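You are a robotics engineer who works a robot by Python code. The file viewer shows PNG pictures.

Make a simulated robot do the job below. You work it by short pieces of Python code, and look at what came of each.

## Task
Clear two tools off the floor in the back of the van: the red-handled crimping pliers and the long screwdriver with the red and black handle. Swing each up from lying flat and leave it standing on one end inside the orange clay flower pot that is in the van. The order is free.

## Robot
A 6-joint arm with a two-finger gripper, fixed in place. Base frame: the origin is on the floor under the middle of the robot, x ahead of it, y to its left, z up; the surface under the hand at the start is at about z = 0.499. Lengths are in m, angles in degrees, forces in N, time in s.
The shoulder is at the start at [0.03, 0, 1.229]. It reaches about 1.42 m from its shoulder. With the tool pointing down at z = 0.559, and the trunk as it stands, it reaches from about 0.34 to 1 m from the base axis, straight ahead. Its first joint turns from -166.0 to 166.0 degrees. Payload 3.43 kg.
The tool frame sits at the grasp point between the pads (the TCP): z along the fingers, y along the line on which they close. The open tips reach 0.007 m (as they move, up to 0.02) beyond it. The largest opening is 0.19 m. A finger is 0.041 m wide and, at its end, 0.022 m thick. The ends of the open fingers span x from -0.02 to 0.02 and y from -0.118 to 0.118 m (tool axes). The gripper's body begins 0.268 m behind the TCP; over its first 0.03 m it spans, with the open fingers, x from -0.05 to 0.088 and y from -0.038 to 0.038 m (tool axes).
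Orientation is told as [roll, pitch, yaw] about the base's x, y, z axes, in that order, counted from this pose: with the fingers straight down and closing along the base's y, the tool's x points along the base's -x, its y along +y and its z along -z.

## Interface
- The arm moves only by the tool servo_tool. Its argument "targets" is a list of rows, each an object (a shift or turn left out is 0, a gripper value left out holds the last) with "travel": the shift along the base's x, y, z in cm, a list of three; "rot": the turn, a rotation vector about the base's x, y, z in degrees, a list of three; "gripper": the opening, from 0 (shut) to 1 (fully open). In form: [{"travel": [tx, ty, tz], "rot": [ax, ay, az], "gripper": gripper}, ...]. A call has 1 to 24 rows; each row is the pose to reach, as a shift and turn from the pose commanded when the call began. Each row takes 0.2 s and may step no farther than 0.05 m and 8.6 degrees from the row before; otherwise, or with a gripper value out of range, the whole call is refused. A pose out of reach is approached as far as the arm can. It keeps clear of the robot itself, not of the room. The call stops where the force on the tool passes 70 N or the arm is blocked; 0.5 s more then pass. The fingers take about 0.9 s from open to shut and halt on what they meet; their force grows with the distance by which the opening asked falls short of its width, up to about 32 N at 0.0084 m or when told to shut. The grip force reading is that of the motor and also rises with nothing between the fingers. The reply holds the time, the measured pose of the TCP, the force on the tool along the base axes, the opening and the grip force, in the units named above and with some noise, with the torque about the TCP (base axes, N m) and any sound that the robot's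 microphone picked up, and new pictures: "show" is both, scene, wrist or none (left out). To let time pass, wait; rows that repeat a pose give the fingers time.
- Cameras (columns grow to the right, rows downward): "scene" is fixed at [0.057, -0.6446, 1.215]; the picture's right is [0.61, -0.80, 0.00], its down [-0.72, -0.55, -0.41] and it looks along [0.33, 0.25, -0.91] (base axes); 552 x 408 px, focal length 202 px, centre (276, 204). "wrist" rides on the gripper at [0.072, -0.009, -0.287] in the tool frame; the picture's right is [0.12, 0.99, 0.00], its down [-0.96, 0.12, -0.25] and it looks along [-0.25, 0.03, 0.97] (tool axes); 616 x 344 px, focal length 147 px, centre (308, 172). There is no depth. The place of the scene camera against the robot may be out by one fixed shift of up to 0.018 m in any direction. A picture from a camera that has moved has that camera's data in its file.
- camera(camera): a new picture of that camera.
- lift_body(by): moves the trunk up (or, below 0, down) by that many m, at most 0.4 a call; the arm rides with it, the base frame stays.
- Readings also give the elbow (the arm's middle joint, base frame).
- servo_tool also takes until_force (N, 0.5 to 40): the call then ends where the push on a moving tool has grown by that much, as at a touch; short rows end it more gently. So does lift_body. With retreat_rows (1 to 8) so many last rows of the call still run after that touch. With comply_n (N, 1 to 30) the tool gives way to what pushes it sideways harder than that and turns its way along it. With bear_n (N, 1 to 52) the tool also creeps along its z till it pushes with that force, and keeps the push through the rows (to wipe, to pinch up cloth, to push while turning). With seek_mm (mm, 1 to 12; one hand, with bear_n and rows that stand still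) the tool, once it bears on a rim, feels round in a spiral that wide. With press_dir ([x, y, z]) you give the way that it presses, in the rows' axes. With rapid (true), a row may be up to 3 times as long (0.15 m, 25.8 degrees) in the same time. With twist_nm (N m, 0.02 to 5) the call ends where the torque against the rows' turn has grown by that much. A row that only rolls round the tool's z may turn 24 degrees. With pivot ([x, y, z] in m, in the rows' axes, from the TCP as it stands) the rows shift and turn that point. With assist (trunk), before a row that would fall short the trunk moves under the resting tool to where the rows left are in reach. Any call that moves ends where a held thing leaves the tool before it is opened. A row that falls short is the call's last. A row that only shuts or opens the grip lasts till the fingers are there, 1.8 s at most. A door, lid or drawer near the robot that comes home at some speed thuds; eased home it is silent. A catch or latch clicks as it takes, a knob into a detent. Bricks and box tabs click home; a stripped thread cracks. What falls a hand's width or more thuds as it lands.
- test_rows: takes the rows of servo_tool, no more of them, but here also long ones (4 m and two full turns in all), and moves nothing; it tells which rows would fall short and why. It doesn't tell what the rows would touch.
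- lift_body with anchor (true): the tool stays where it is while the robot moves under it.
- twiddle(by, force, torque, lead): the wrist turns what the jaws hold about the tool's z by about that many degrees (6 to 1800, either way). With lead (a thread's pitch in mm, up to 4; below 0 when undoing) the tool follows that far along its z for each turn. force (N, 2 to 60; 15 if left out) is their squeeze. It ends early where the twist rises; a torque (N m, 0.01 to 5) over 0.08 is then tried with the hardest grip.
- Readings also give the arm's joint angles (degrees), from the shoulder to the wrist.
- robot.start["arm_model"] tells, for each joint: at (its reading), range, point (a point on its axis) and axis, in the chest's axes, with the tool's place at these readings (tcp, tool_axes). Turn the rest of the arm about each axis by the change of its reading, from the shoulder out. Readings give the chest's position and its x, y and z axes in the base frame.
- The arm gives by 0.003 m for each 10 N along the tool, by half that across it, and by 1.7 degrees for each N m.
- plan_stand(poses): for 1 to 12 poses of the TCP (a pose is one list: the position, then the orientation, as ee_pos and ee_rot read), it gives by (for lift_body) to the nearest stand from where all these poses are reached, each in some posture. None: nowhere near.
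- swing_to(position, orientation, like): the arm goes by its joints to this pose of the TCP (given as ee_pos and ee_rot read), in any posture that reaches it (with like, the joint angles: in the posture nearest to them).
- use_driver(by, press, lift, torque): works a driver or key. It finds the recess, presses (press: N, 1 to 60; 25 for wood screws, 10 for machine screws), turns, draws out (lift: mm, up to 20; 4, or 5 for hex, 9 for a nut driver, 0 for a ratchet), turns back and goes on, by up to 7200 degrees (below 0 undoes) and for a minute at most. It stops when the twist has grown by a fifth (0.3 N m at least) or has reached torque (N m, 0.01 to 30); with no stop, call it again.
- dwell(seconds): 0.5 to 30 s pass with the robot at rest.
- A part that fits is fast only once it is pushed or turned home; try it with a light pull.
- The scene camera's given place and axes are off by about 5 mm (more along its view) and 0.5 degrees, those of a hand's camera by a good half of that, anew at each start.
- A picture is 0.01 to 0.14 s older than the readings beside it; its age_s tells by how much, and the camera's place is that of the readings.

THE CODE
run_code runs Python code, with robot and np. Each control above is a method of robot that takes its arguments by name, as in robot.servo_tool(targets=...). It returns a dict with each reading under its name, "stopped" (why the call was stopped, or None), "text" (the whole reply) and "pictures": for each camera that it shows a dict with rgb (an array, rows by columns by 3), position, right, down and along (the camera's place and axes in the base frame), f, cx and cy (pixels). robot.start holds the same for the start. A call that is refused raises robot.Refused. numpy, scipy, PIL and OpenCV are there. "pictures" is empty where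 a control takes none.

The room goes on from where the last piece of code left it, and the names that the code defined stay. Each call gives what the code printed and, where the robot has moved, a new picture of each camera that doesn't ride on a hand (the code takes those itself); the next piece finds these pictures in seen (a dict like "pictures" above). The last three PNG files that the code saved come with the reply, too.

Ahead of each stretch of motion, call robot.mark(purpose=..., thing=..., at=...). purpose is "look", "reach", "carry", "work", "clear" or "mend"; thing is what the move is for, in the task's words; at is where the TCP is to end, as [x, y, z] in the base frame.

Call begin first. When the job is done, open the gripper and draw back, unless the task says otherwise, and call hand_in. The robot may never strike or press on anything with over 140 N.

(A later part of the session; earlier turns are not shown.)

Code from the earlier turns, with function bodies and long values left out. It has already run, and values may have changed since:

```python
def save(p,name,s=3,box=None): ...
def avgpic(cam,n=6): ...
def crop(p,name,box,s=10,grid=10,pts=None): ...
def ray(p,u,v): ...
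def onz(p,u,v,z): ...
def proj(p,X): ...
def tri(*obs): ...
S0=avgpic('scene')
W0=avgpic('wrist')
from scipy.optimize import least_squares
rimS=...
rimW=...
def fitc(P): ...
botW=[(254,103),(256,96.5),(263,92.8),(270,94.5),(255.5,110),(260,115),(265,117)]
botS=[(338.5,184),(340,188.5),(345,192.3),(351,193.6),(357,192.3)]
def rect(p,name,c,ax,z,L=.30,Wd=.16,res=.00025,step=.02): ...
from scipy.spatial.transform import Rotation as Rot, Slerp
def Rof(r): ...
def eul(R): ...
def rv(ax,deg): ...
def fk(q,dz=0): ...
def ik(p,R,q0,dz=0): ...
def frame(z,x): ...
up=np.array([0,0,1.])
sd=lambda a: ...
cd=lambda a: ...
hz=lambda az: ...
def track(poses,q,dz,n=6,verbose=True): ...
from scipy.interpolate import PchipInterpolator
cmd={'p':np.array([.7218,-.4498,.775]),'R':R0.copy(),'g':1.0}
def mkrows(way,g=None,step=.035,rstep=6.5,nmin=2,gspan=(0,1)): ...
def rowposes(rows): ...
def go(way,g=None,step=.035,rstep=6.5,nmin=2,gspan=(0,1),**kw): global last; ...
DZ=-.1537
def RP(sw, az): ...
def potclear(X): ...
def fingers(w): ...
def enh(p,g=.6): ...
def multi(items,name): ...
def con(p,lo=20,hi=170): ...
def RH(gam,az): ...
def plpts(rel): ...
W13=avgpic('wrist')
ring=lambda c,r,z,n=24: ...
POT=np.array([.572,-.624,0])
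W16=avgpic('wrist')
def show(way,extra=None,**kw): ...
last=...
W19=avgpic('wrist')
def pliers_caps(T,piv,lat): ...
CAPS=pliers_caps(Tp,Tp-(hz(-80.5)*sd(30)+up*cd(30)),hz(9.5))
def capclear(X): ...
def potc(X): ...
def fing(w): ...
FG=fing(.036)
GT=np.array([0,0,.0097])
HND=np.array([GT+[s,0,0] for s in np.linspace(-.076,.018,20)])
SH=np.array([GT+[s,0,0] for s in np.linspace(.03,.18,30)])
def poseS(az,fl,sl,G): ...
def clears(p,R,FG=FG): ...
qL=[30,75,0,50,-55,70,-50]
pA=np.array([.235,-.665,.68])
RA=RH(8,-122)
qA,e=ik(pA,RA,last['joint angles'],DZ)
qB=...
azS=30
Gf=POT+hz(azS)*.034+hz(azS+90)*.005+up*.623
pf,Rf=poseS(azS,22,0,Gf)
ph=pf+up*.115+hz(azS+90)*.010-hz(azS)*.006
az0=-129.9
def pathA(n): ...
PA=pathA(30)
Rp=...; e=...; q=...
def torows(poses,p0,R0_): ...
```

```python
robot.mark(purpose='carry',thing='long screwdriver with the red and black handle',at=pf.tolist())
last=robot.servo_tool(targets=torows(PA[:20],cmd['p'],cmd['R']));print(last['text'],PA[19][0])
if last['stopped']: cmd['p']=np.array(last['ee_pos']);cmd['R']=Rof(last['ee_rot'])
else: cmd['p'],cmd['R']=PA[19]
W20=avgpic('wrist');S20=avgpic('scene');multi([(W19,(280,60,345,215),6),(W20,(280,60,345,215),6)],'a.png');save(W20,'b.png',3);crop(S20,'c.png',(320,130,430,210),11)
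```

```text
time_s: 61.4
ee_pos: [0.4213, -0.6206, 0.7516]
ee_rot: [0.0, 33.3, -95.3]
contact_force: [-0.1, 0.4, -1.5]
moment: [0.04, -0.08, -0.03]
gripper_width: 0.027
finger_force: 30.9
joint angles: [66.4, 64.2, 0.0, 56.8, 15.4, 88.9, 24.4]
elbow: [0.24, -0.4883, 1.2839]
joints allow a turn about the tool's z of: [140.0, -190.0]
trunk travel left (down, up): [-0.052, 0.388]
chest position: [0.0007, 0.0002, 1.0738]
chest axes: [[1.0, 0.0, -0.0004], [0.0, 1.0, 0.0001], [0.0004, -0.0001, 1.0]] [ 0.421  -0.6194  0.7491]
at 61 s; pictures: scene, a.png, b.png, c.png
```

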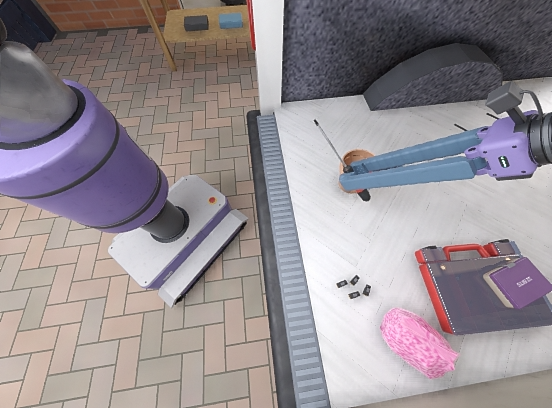

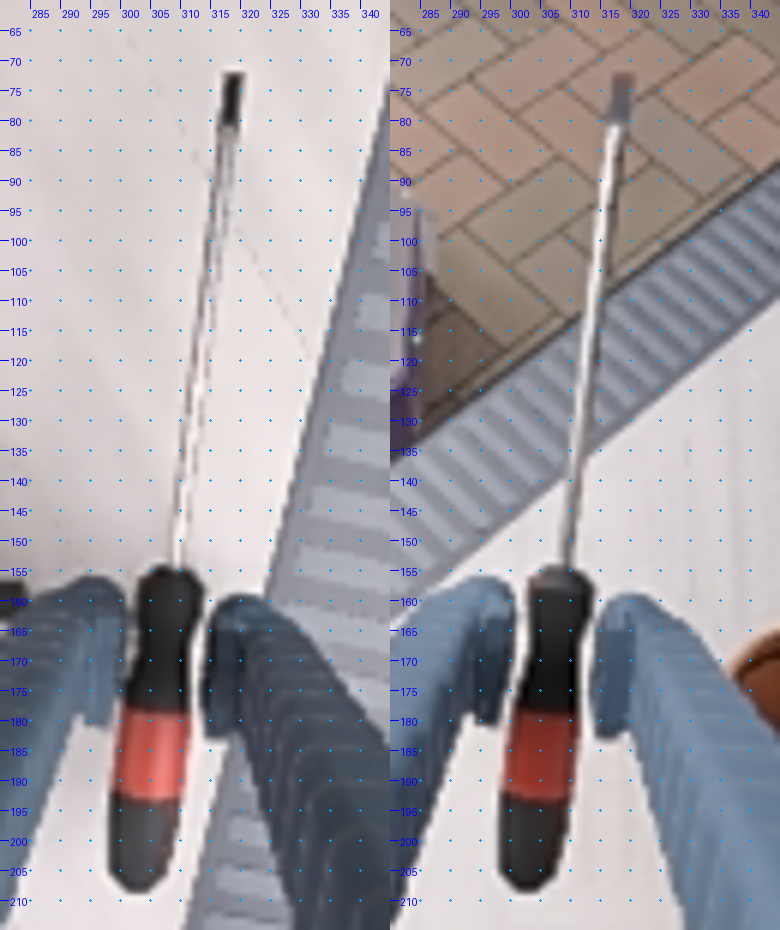

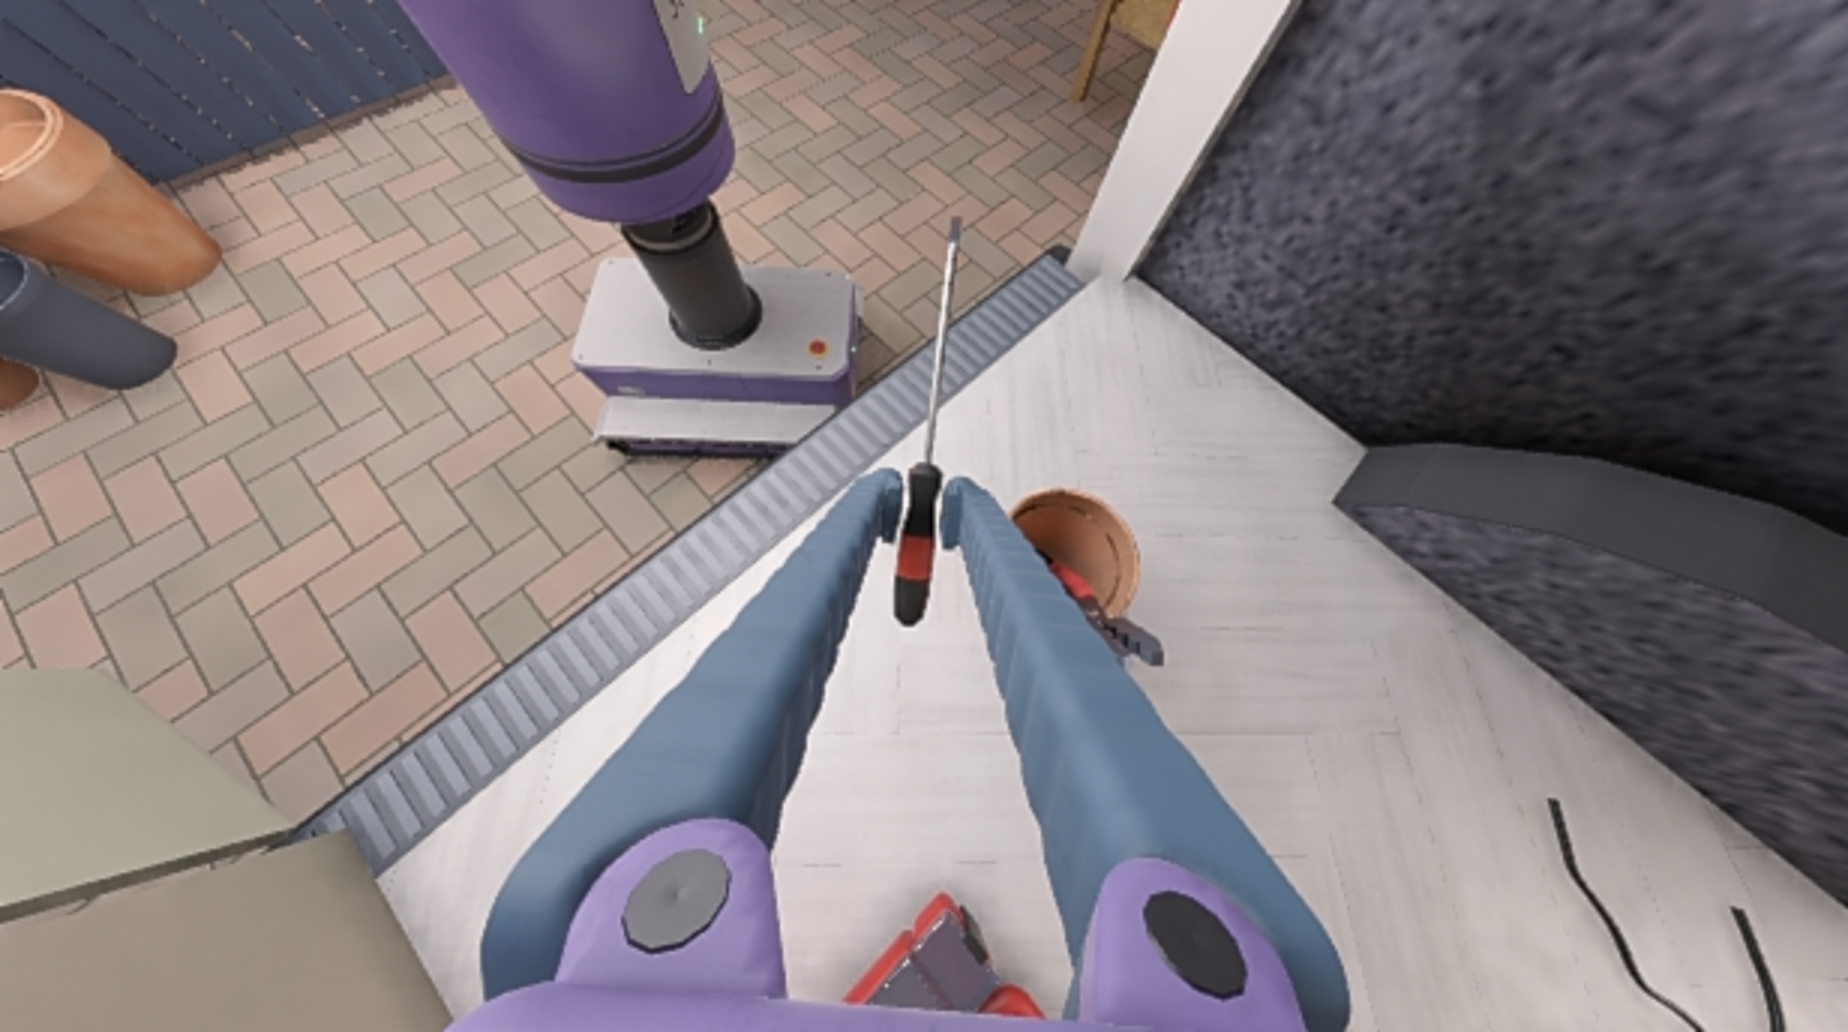

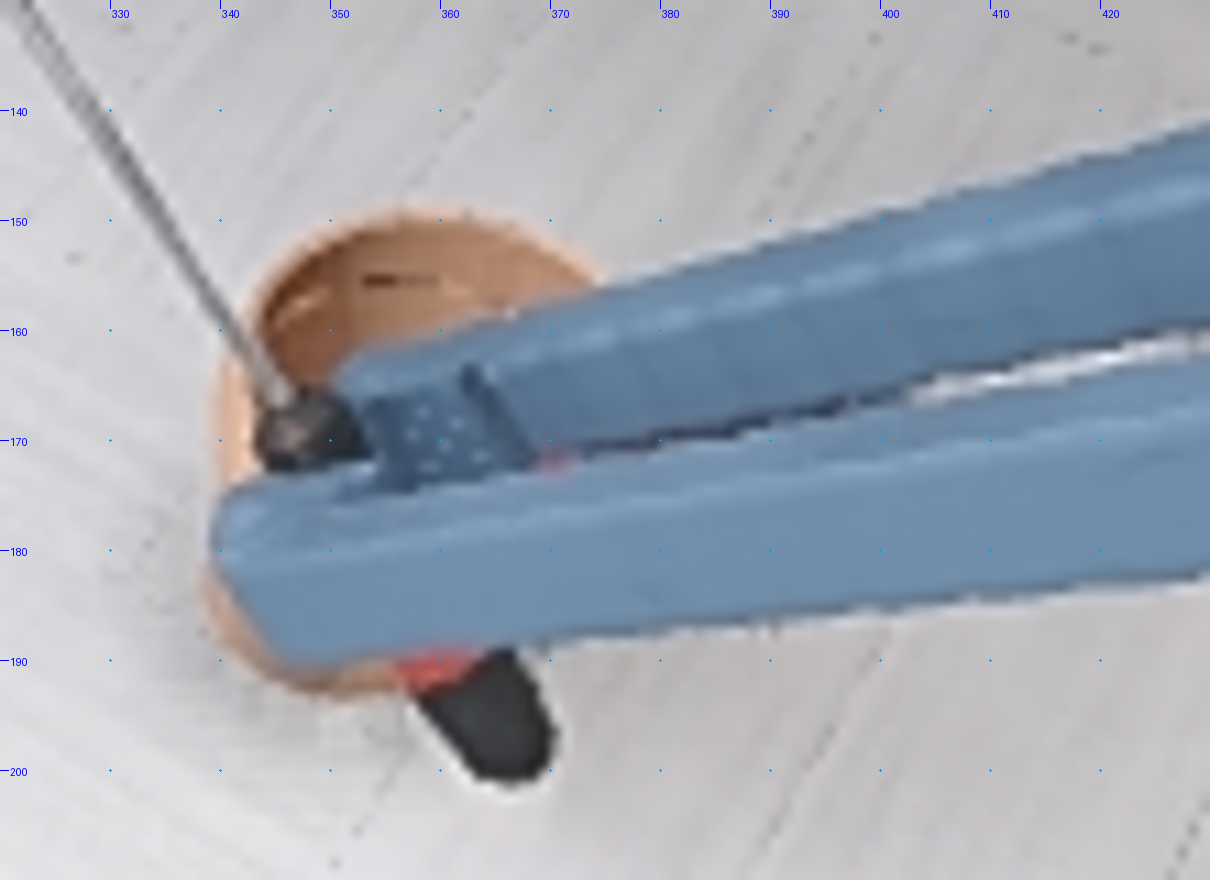

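```python
last=robot.servo_tool(targets=torows(PA[20:],cmd['p'],cmd['R']));print(last['text'],PA[-1][0])
if last['stopped']: cmd['p']=np.array(last['ee_pos']);cmd['R']=Rof(last['ee_rot'])
else: cmd['p'],cmd['R']=PA[-1]
W21=avgpic('wrist');S21=avgpic('scene')
pm=np.array(last['ee_pos']);Rm=Rof(last['ee_rot'])
capp=np.array([c[i] for c in CAPS for i in (0,1)])
X=np.r_[ring(POT,.070,.628),capp,pm+np.array([GT+[.18,0,0],GT+[-.089,0,0]])@Rm.T]
crop(enh(W21,.75),'a.png',(250,150,380,260),9,pts=proj(W21,X))
Sc=dict(S21);Sc['position']=S21['position']+np.array([0,.006,0])
crop(S21,'c.png',(320,60,430,210),8,pts=proj(Sc,X));crop(W20,'b.png',(325,155,400,230),10,pts=proj(W20,X[:-2]))
```

```text
time_s: 63.8
ee_pos: [0.5795, -0.6017, 0.7423]
ee_rot: [-0.7, 68.0, -150.4]
contact_force: [-0.2, 0.5, -1.6]
moment: [0.0, 0.02, -0.04]
gripper_width: 0.027
finger_force: 31.2
joint angles: [74.8, 69.4, 0.0, 77.0, 65.6, 79.6, 33.1]
elbow: [0.1751, -0.5293, 1.2346]
joints allow a turn about the tool's z of: [140.0, -200.0]
trunk travel left (down, up): [-0.052, 0.388]
chest position: [0.0006, 0.0002, 1.0738]
chest axes: [[1.0, 0.0, -0.0004], [0.0, 1.0, 0.0002], [0.0004, -0.0002, 1.0]] [ 0.581  -0.6015  0.7416]
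at 64 s; pictures: scene, a.png, c.png, b.png
```

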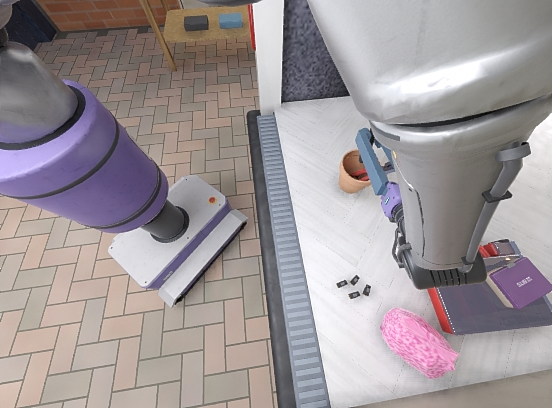

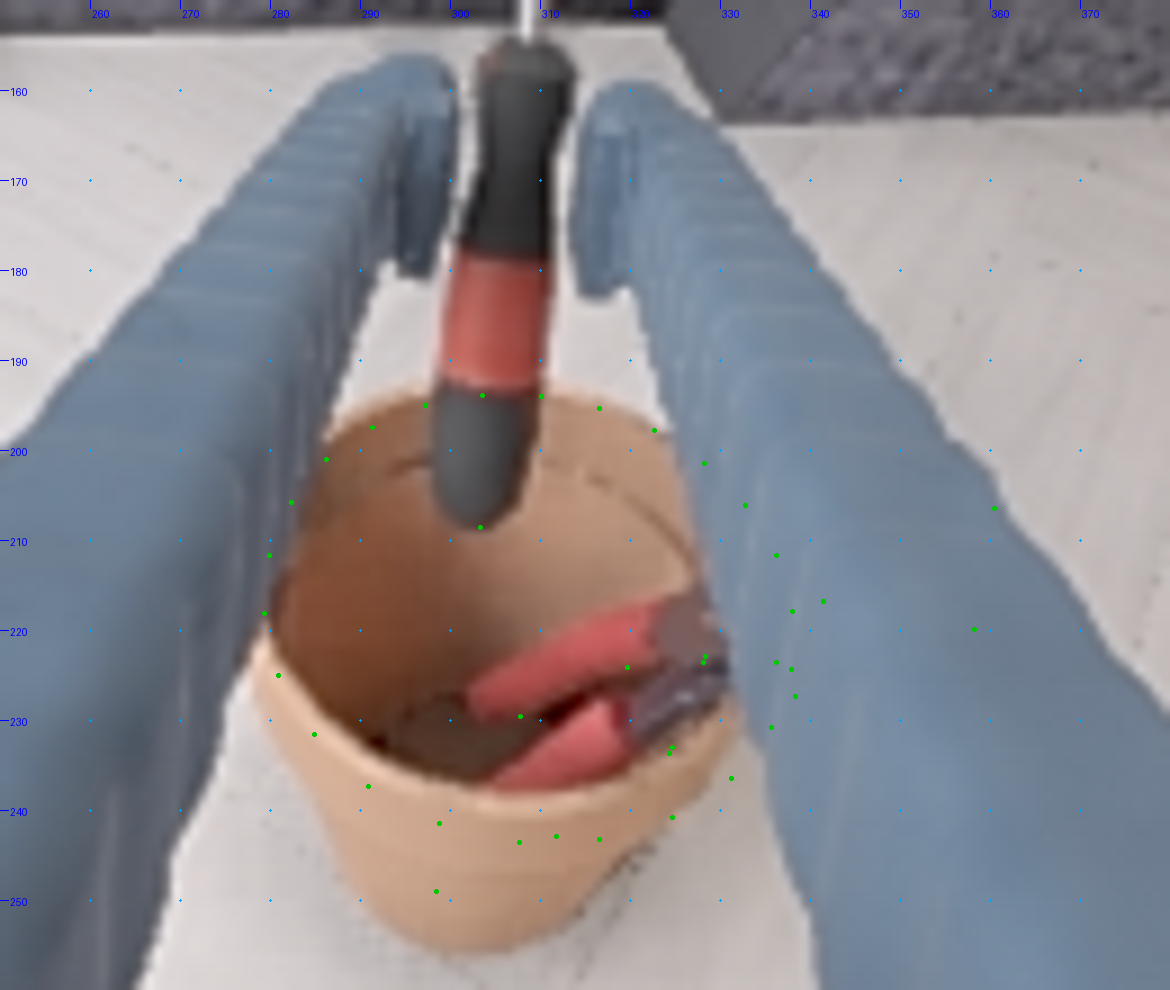

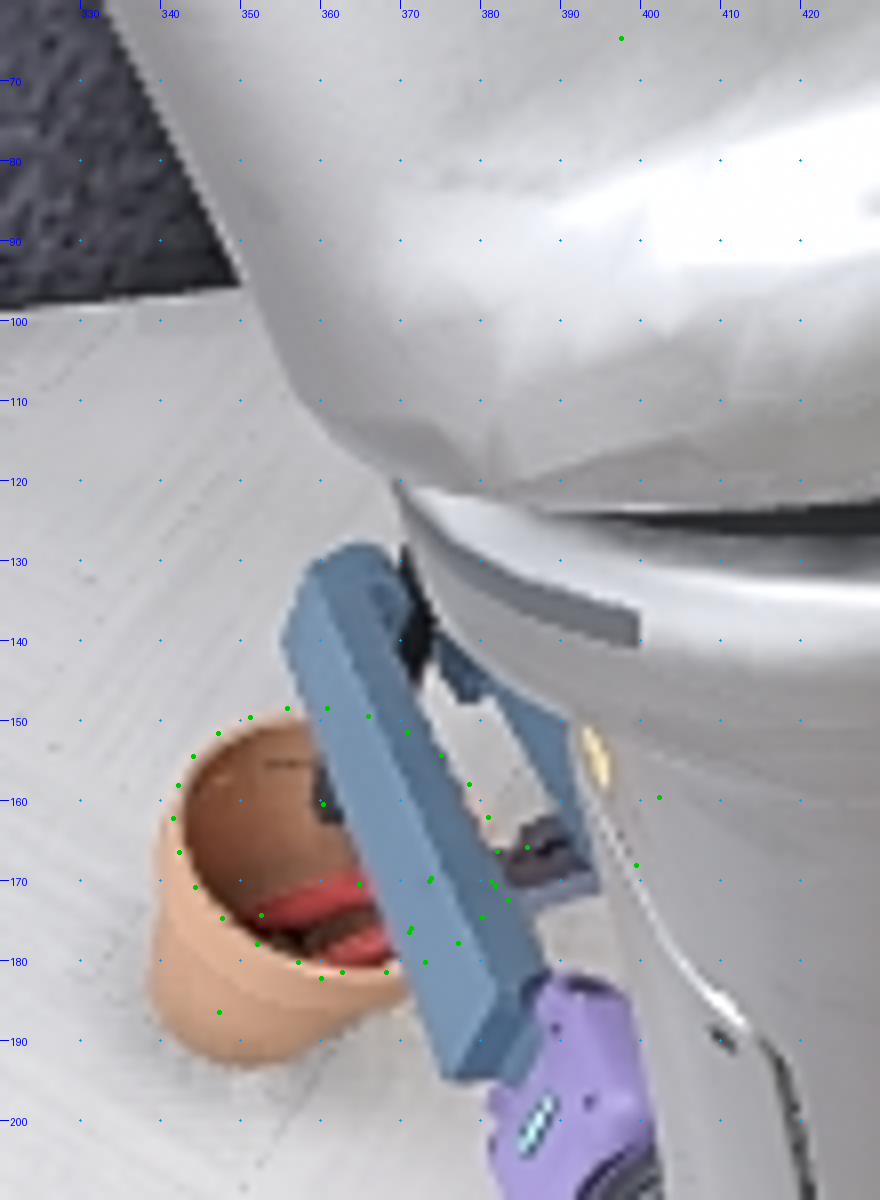

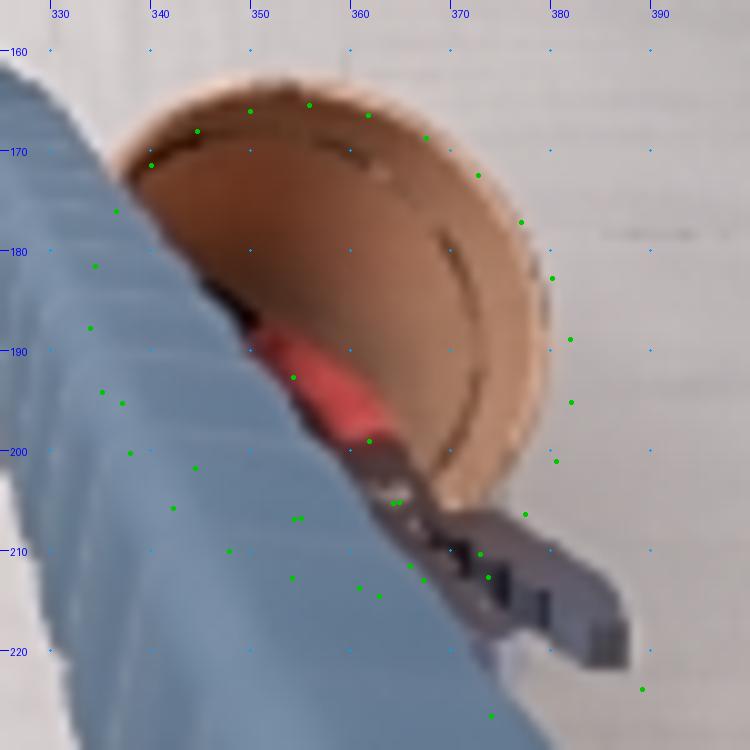

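```python
rims=[(W0,rimW),(W13,[(298.6,214.1),(271.4,240),(323,238.6),(298.6,262.1),(277.1,223.6),(317.1,223.6),(282.9,257.9),(314.3,256.4)]),
(W16,[(297.1,177.6),(314.3,179),(332,202.9),(274.9,207.1),(304.3,227.4),(325.7,187.1),(282.9,182.9),(324.3,219.3),(285.7,223.6)]),
(W20,[(353,162.7),(342,165.5),(336,171.8),(365,165.5),(375,174.5),(380,189),(378,201)]),
(W21,[(294.4,193.9),(312.2,192.6),(323.3,195.8),(287.2,198.3),(306.7,239.6),(288.9,235),(279.1,224.4),(322.2,236.1)]),(S0,rimS)]
bases=[(W13,[(294.3,274.1),(284.3,268.6),(304.3,270)]),(W21,[(302.2,256),(291.1,251.7),(313.3,252.2)]),(W16,[(299.3,237.7)]),(S0,botS)]
feats={'tipR':[(W16,304,146.7),(S0,404.8,160),(W20,386,220)],'tipL':[(W16,315,148),(S0,402.7,166.3)],'rivet':[(W16,305.7,176.8),(S0,379.5,168.5),(W20,364.5,204.5)],
'redR':[(W16,297,188.5),(S0,371.7,170.3),(W21,323.5,219.7),(W20,361.8,198.7)],'redL':[(W16,311,189.8),(S0,370,177.3),(W21,319.5,230.5)]}
def fix(p,x):
    e=x[6:12] if p['f']>180 else x[0:6];M=np.c_[p['right'],p['down'],p['along']];N=M@Rot.from_rotvec(e[3:]).as_matrix()
    q=dict(p);q['position']=p['position']+M@e[:3];q['right'],q['down'],q['along']=N.T;return q
def circres(p,pts,c,r,z):
    uv=proj(p,ring(c,r,z,180));o=[]
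    for t in np.array(pts,float):
        i=np.argmin(np.linalg.norm(uv-t,axis=1));d=uv[(i+1)%180]-uv[i-1];d/=np.linalg.norm(d);v=t-uv[i];o.append(d[0]*v[1]-d[1]*v[0])
    return o
def res(x):
    o=list(x[0:3]/.003)+list(x[3:6]/.005)+list(x[6:9]/.008)+list(x[9:12]/.009)
    for p,pts in rims: o+=list(np.array(circres(fix(p,x),pts,x[12:14],x[14],x[15]))/.5)
    for p,pts in bases: o+=list(np.array(circres(fix(p,x),pts,x[12:14],x[16],.4995))/.5)
    o+=list(np.array(circres(fix(W0,x),botW,x[12:14],x[17],.509))/.5)
    for i,k in enumerate(feats):
        for p,u,v in feats[k]: o+=list((proj(fix(p,x),x[18+3*i:21+3*i])-[u,v])/1.0)
    return np.array(o)
x0=np.r_[np.zeros(12),.572,-.624,.07,.628,.045,.039,np.concatenate([tri(*feats[k])[0] for k in feats])]
r=least_squares(res,x0,x_scale=.005);XB=r.x;print(np.std(r.fun),XB[:12],'\npot',XB[12:18])
FP={k:XB[18+3*i:21+3*i] for i,k in enumerate(feats)};print(FP)
T=(FP['tipR']+FP['tipL'])/2;Q=(FP['redR']+FP['redL'])/2;u=(T-Q)/np.linalg.norm(T-Q);print('len',np.linalg.norm(T-Q),'lean',np.degrees(np.arccos(u[2])),'az',np.degrees(np.arctan2(u[1],u[0])),'feet',T-u*.221)
print('foot R',onz(fix(W21,XB),303.5,227.5,.515),onz(fix(W21,XB),303.5,227.5,.525))
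```

```text
0.9157567616525478 [ 0.0005  0.0013 -0.0055 -0.0041  0.0034  0.0045 -0.0049 -0.003   0.0022
  0.0057 -0.0029 -0.0031] 
pot [ 0.5707 -0.6198  0.0707  0.629   0.0451  0.0386]
{'tipR': array([ 0.5982, -0.7166,  0.7076]), 'tipL': array([ 0.5732, -0.7227,  0.7075]), 'rivet': array([ 0.5799, -0.6755,  0.6465]), 'redR': array([ 0.5933, -0.658 ,  0.6078]), 'redL': array([ 0.5587, -0.666 ,  0.6105])}
len 0.11447384183830206 lean 30.7093333161647 az -80.41786942907405 feet [ 0.5669 -0.6084  0.5176]
foot R [ 0.5975 -0.6038  0.515 ] [ 0.5917 -0.6066  0.525 ]
at 64 s; pictures: none, as the robot has not moved
```

```python
POT=np.array([.5707,-.6198,0])
CAPS=pliers_caps(T-up*.003,Q-up*.003,FP['redR']-FP['redL'])
def potc(X):
    X=np.atleast_2d(X);r=np.linalg.norm(X[:,:2]-POT[:2],axis=1);A=np.array([.0415,.509]);B=np.array([.0677,.627])
    Q=np.c_[r,X[:,2]];s=np.clip((Q-A)@(B-A)/((B-A)@(B-A)),0,1);return np.linalg.norm(Q-(A+s[:,None]*(B-A)),axis=1).min()-.003
def fing(w):
    o=[]
    for z in np.arange(.02,-.2,-.004):
        th=np.interp(z,[-.2,-.005,.008,.02],[.022,.026,.023,.012]);hw=np.interp(z,[-.025,-.015],[.018,.0205])
        o+=[[x,sg*y,z] for x in(-hw,0,hw) for sg in(-1,1) for y in (w/2,w/2+th/2,w/2+th)]
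    return np.array(o)
FG=fing(.033);FG0=fing(.027)
Xf=pm+FG0@Rm.T
crop(W21,'a.png',(250,140,370,240),9,pts=proj(fix(W21,XB),Xf[np.abs(FG0[:,1])>.03]))
for az in (22,30,36):
  for fl in (18,22,26):
    best=None
    for z in np.arange(.61,.68,.002):
        for x in np.arange(.019,.046,.002):
            for y in np.arange(0,.015,.002):
                G=POT+hz(az)*x+hz(az+90)*y+up*z;p,R=poseS(az,fl,0,G)
                if potc(p+FG@R.T)<.003: continue
                c=clears(p,R,FG)
                if c.min()>.003 and (best is None or c.min()>best[0]): best=(c.min(),x,y,z,p+R@HND[0]-POT,c)
        if best: break
    if best: b=best[4];print(az,fl,np.round(best[1:4],3),'butt %.3f %.3f drop %.3f'%(b@hz(az),b@hz(az+90),b[2]-.523),best[5],'landing clr %.3f'%(capclear(np.array([POT+[b[0],b[1],.523]]))-.013))
```

```text
22 18 [0.037 0.008 0.626] butt 0.014 0.008 drop 0.031 [0.0035 0.0052 0.0117 0.0041] landing clr -0.002
22 22 [0.035 0.008 0.622] butt 0.007 0.008 drop 0.029 [0.0042 0.0035 0.0113 0.0078] landing clr 0.005
22 26 [0.033 0.01  0.618] butt -0.000 0.010 drop 0.027 [0.0031 0.0033 0.0101 0.0127] landing clr 0.011
30 18 [0.039 0.006 0.626] butt 0.016 0.006 drop 0.031 [0.0038 0.0036 0.0101 0.0036] landing clr -0.003
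30 22 [0.035 0.008 0.622] butt 0.007 0.008 drop 0.029 [0.0042 0.0047 0.0113 0.0092] landing clr 0.006
30 26 [0.033 0.008 0.618] butt -0.000 0.008 drop 0.027 [0.0039 0.0037 0.0105 0.0115] landing clr 0.010
36 18 [0.037 0.008 0.626] butt 0.014 0.008 drop 0.031 [0.0035 0.0033 0.0117 0.0077] landing clr 0.001
36 22 [0.035 0.01  0.622] butt 0.007 0.010 drop 0.029 [0.0035 0.0048 0.0109 0.0118] landing clr 0.008
36 26 [0.033 0.008 0.618] butt -0.000 0.008 drop 0.027 [0.0039 0.0032 0.0105 0.0106] landing clr 0.009
at 64 s; pictures: a.png
```

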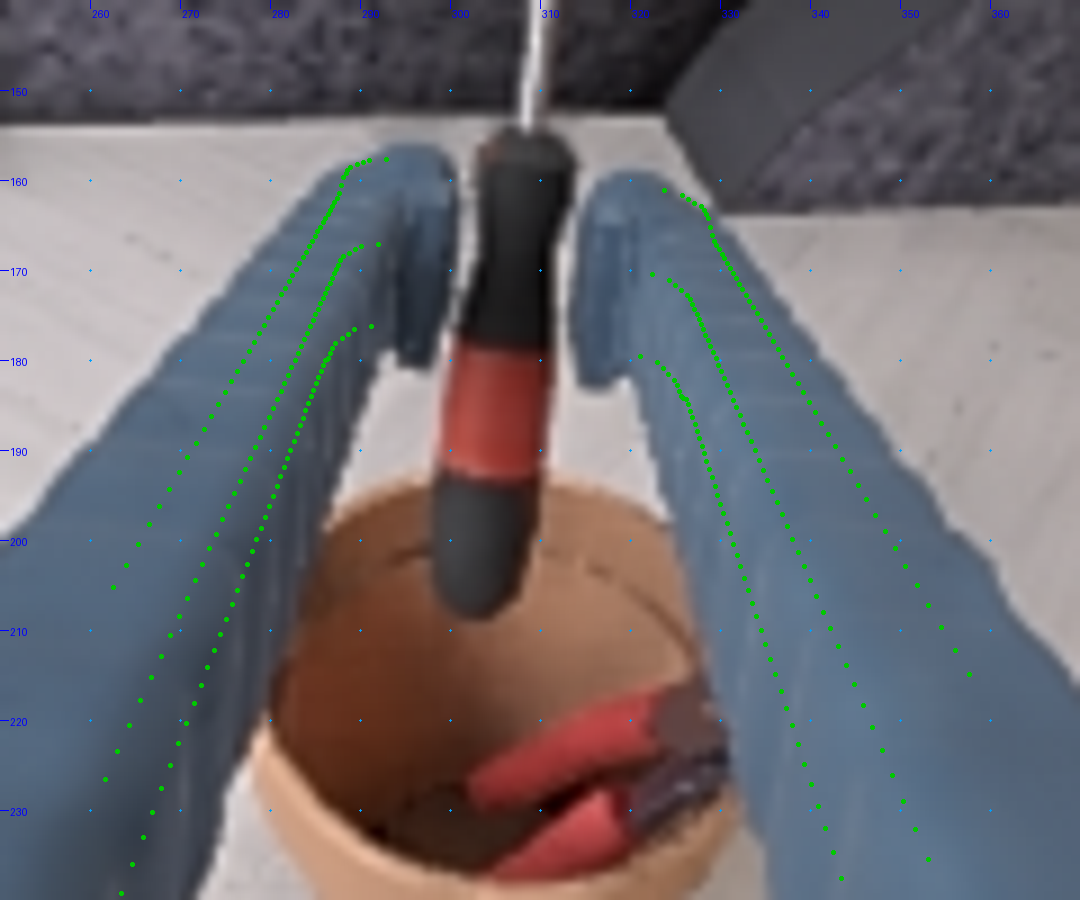

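```python
def fing(w):
    o=[]
    for z in np.arange(.02,-.2,-.004):
        th=np.interp(z,[-.2,-.1,-.005,.008,.02],[.025,.031,.028,.024,.013]);hw=np.interp(z,[-.025,-.015],[.0195,.0205])
        o+=[[x,sg*y,z] for x in(-hw,0,hw) for sg in(-1,1) for y in (w/2,w/2+th/2,w/2+th)]
    return np.array(o)
FG=fing(.033);FG0=fing(.027);az,fl=26,22;best=None
for z in np.arange(.61,.68,.002):
    for x in np.arange(.019,.046,.002):
        for y in np.arange(0,.015,.002):
            G=POT+hz(az)*x+hz(az+90)*y+up*z;p,R=poseS(az,fl,0,G)
            if potc(p+FG@R.T)<.003: continue
            c=clears(p,R,FG)
            if c.min()>.003 and (best is None or c.min()>best[0]): best=(c.min(),x,y,z,p+R@HND[0]-POT,c,p,R)
    if best: break
b=best[4];print(np.round(best[1:4],3),'butt %.3f %.3f drop %.3f'%(b@hz(az),b@hz(az+90),b[2]-.523),best[5]);pf,Rf=best[6:8]
way=[(pf+up*.025,Rf),(pf,Rf)]
cl=np.array([clears(p,R,FG0) for p,R in rowposes(mkrows(way,step=.005))]).min(0);print(cl)
if cl.min()>.003:
    robot.mark(purpose='carry',thing='long screwdriver with the red and black handle',at=pf.tolist())
    go(way[:1],step=.02)
    if not last['stopped']: go(way[1:],step=.004,until_force=2.2)
W22=avgpic('wrist');S22=avgpic('scene');print(pf)
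crop(enh(W22,.75),'a.png',(250,130,370,230),9);crop(S22,'c.png',(320,130,430,210),11)
```

```text
[0.037 0.008 0.626] butt 0.009 0.008 drop 0.033 [0.0037 0.0039 0.0109 0.0083]
[0.0055 0.0063 0.0109 0.0083]
6 rows
 time_s: 65.6
ee_pos: [0.5919, -0.6006, 0.6553]
ee_rot: [0.2, 67.7, -153.7]
contact_force: [0.2, -0.1, -1.4]
moment: [0.03, 0.0, 0.08]
gripper_width: 0.027
finger_force: 31.4
joint angles: [74.2, 75.3, 0.0, 77.3, 70.4, 74.9, 27.8]
elbow: [0.1822, -0.5437, 1.1779]
joints allow a turn about the tool's z of: [140.0, -200.0]
trunk travel left (down, up): [-0.052, 0.388]
chest position: [0.0007, 0.0001, 1.0738]
chest axes: [[1.0, 0.0, -0.0005], [0.0, 1.0, 0.0003], [0.0005, -0.0003, 1.0]]
8 rows
 time_s: 67.5
ee_pos: [0.591, -0.6008, 0.6313]
ee_rot: [0.1, 67.8, -153.8]
contact_force: [-0.5, -0.3, -0.6]
moment: [0.01, -0.01, 0.0]
gripper_width: 0.027
finger_force: 31.3
joint angles: [74.3, 77.7, 0.0, 75.4, 70.7, 74.9, 27.3]
elbow: [0.185, -0.5434, 1.1509]
joints allow a turn about the tool's z of: [140.0, -200.0]
trunk travel left (down, up): [-0.052, 0.388]
chest position: [0.0007, 0.0001, 1.0738]
chest axes: [[1.0, 0.0, -0.0005], [0.0, 1.0, 0.0003], [0.0005, -0.0003, 1.0]]
[ 0.5924 -0.6003  0.6296]
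at 68 s; pictures: scene, a.png, c.png
```

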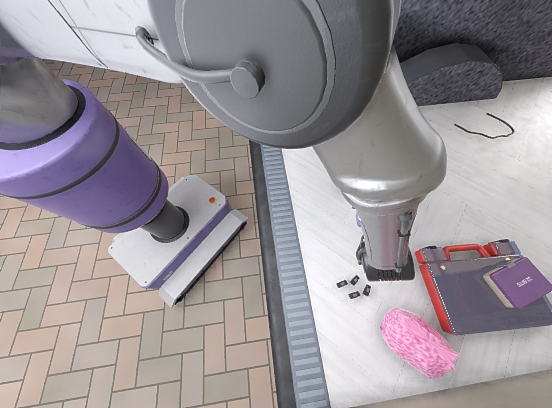

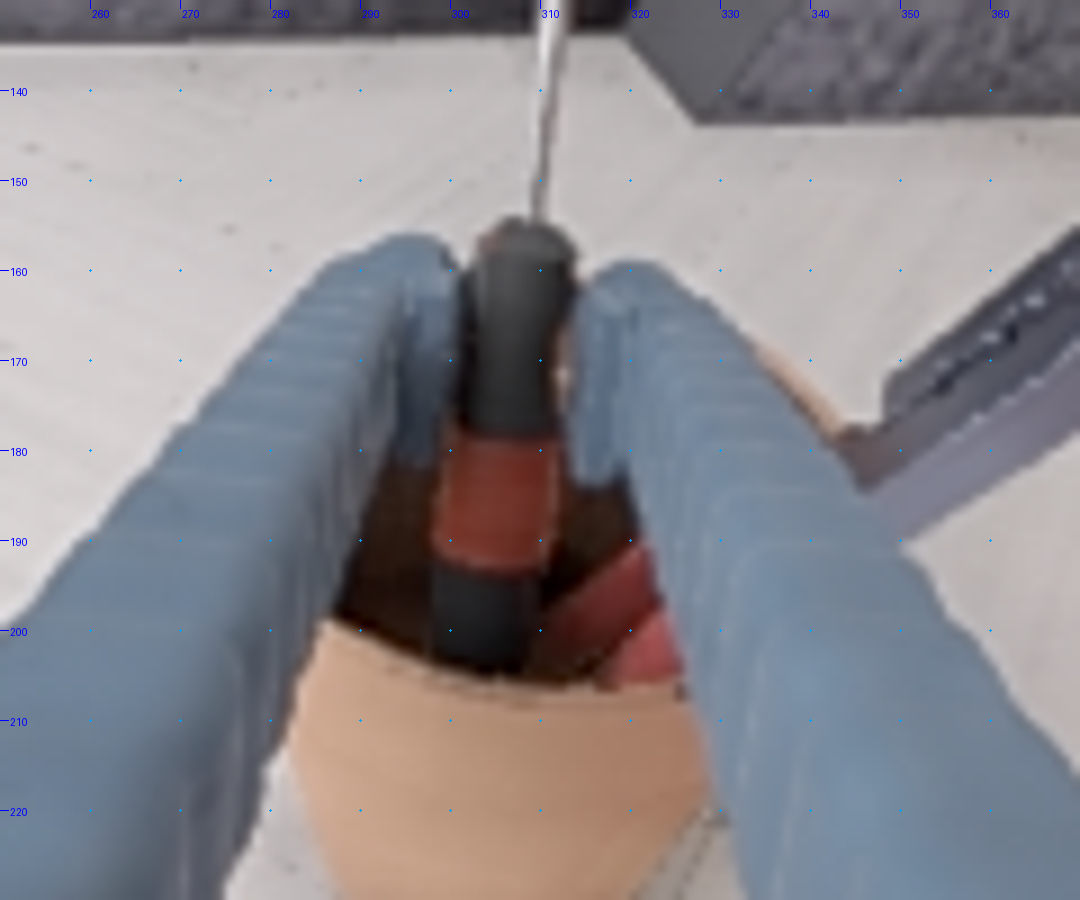

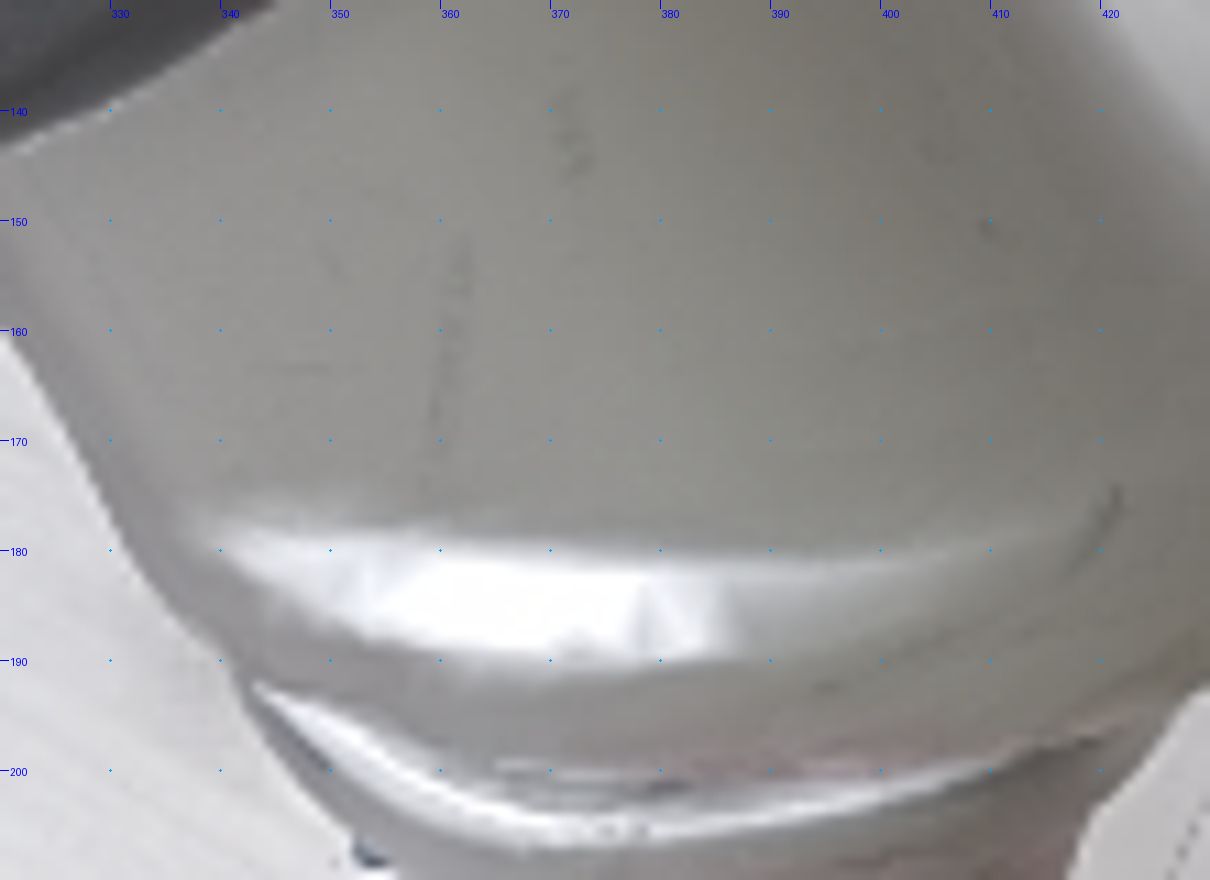

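```python
robot.mark(purpose='clear',thing='long screwdriver with the red and black handle',at=(pf-up*.003).tolist())
d=[0,0,-.3]
last=robot.servo_tool(targets=[{'travel':d,'gripper':g} for g in (.11,.13,.148,.148,.168,.168)]);print(last['text']);cmd['p']=cmd['p']-up*.003;cmd['g']=.168
W23=avgpic('wrist');multi([(enh(W22,.75),(265,60,385,235),6),(enh(W23,.75),(265,60,385,235),6)],'a.png')
```

```text
time_s: 69.2
ee_pos: [0.5931, -0.6015, 0.6283]
ee_rot: [-0.2, 67.8, -153.9]
contact_force: [0.5, 0.5, -0.5]
mean force: [0.1, -0.01, -0.21]
moment: [0.01, -0.01, 0.0]
gripper_width: 0.032
finger_force: 0.0
joint angles: [74.3, 78.0, 0.0, 75.1, 70.6, 74.9, 27.4]
elbow: [0.1844, -0.5459, 1.1492]
joints allow a turn about the tool's z of: [140.0, -200.0]
trunk travel left (down, up): [-0.052, 0.388]
chest position: [0.0006, 0.0002, 1.0738]
chest axes: [[1.0, 0.0, -0.0004], [0.0, 1.0, 0.0002], [0.0004, -0.0002, 1.0]]
at 69 s; pictures: scene, t.png, a.png
```

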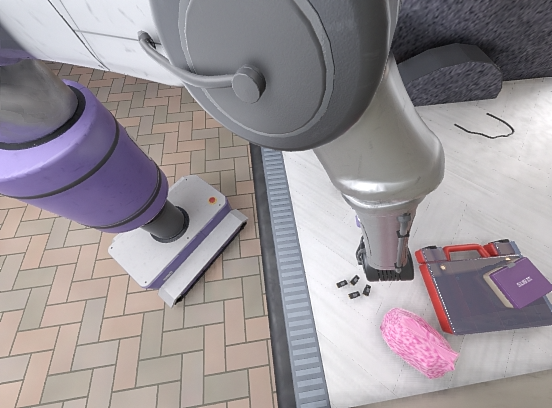

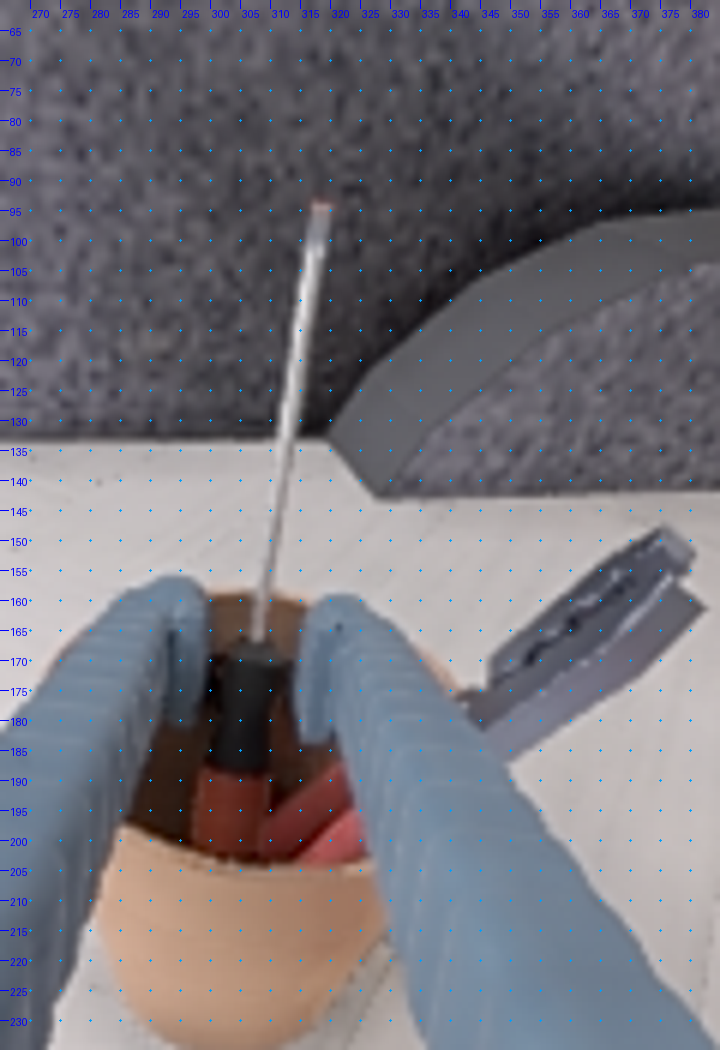

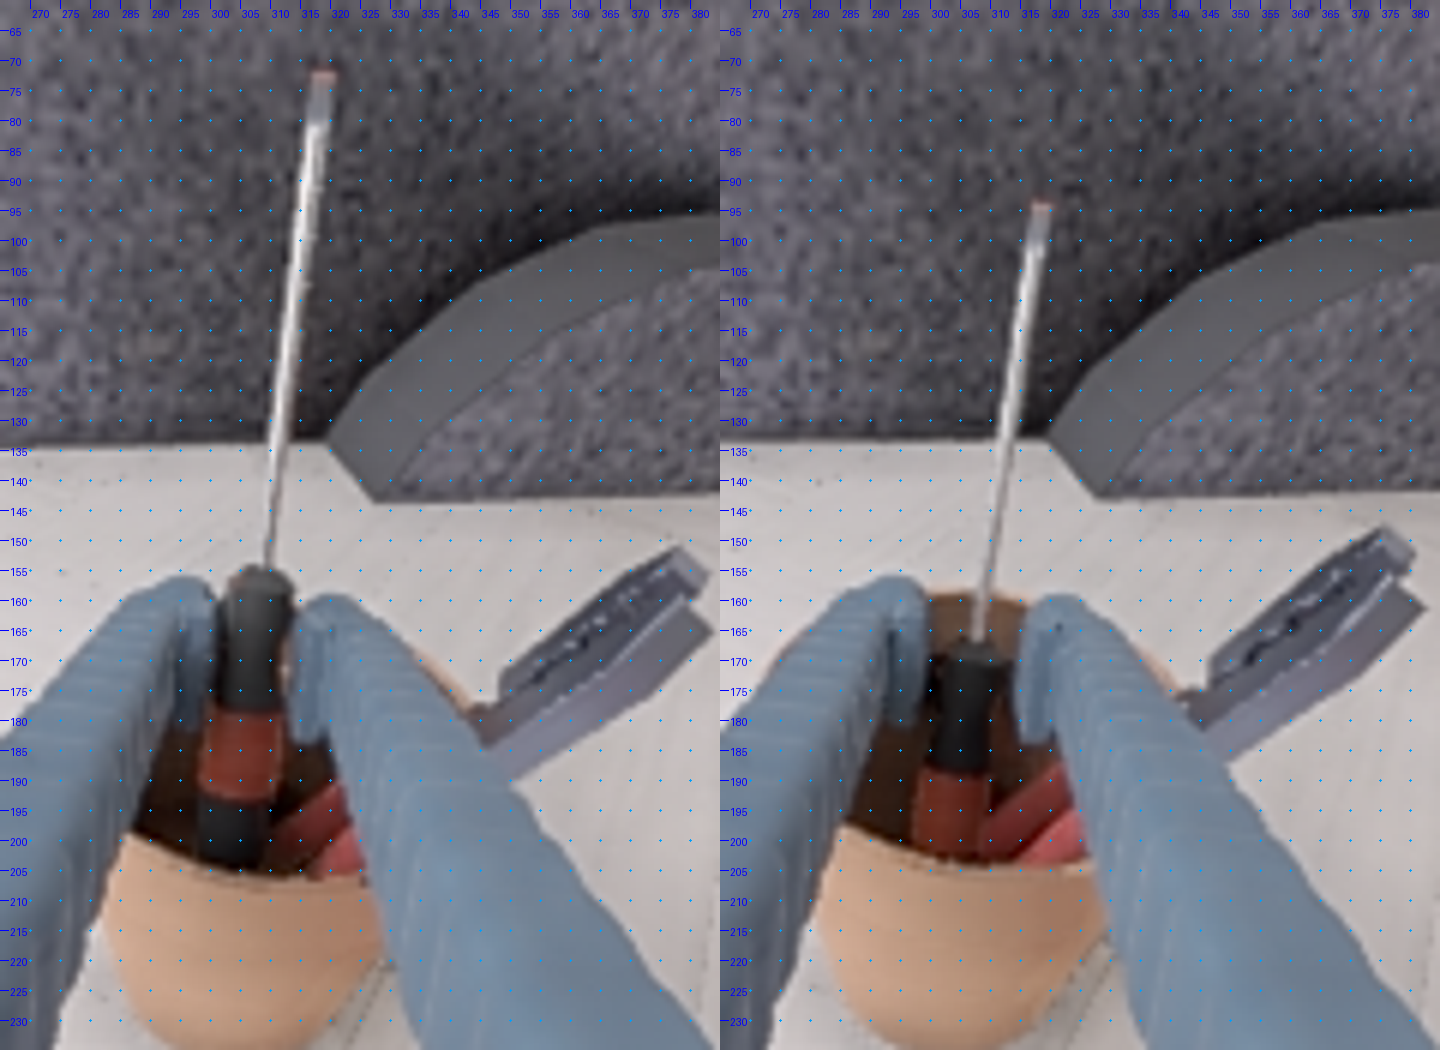

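```python
d=hz(26);p=cmd['p']
way=[(p+up*.04-d*.022+hz(116)*.003,Rf),(p+up*.115-d*.08+hz(116)*.006,RH(55,28)),(np.array([.40,-.715,.78]),RH(22,42))]
rows=mkrows(way,1.0,step=.025,rstep=6,gspan=(.5,1))
FS=np.array([pf+Rf@(GT+[s,0,0]) for s in np.linspace(0,.18,20)])
cl=np.array([[potc(pp+fing(r['gripper']*.19)@R.T),capclear(pp+fing(r['gripper']*.19)@R.T)] for (pp,R),r in zip(rowposes(rows),rows)]);print(cl.T.round(3))
tr=robot.test_rows(targets=rows)['text'];print(tr)
if 'every row' in tr and cl.min()>.003:
    robot.mark(purpose='clear',thing='long screwdriver with the red and black handle',at=way[-1][0].tolist())
    go(way,1.0,step=.025,rstep=6,gspan=(.5,1))
W24=avgpic('wrist');S24=avgpic('scene');save(W24,'a.png',3);crop(S24,'c.png',(320,90,430,210),9)
c=proj(W24,POT+up*.63).astype(int);crop(enh(W24,.7),'b.png',(c[0]-55,max(0,c[1]-85),c[0]+65,c[1]+45),8)
```

```text
[[0.008 0.016 0.031 0.051 0.067 0.08  0.09  0.1   0.115 0.133 0.153 0.166
  0.173]
 [0.008 0.018 0.028 0.038 0.048 0.056 0.059 0.062 0.07  0.081 0.092 0.106
  0.113]]
every row is in reach
13 rows
 time_s: 73.0
ee_pos: [0.3996, -0.7153, 0.7792]
ee_rot: [0.0, 22.0, -138.0]
contact_force: [-0.8, 0.2, 0.1]
moment: [0.0, 0.03, 0.0]
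gripper_width: 0.1902
finger_force: 0.0
joint angles: [72.8, 52.9, 0.0, 73.0, 22.0, 65.4, 53.9]
elbow: [0.1719, -0.4615, 1.3831]
joints allow a turn about the tool's z of: [110.0, -220.0]
trunk travel left (down, up): [-0.052, 0.388]
chest position: [0.0006, 0.0003, 1.0738]
chest axes: [[1.0, 0.0, -0.0004], [0.0, 1.0, 0.0001], [0.0004, -0.0001, 1.0]]
at 73 s; pictures: scene, a.png, c.png, b.png
```

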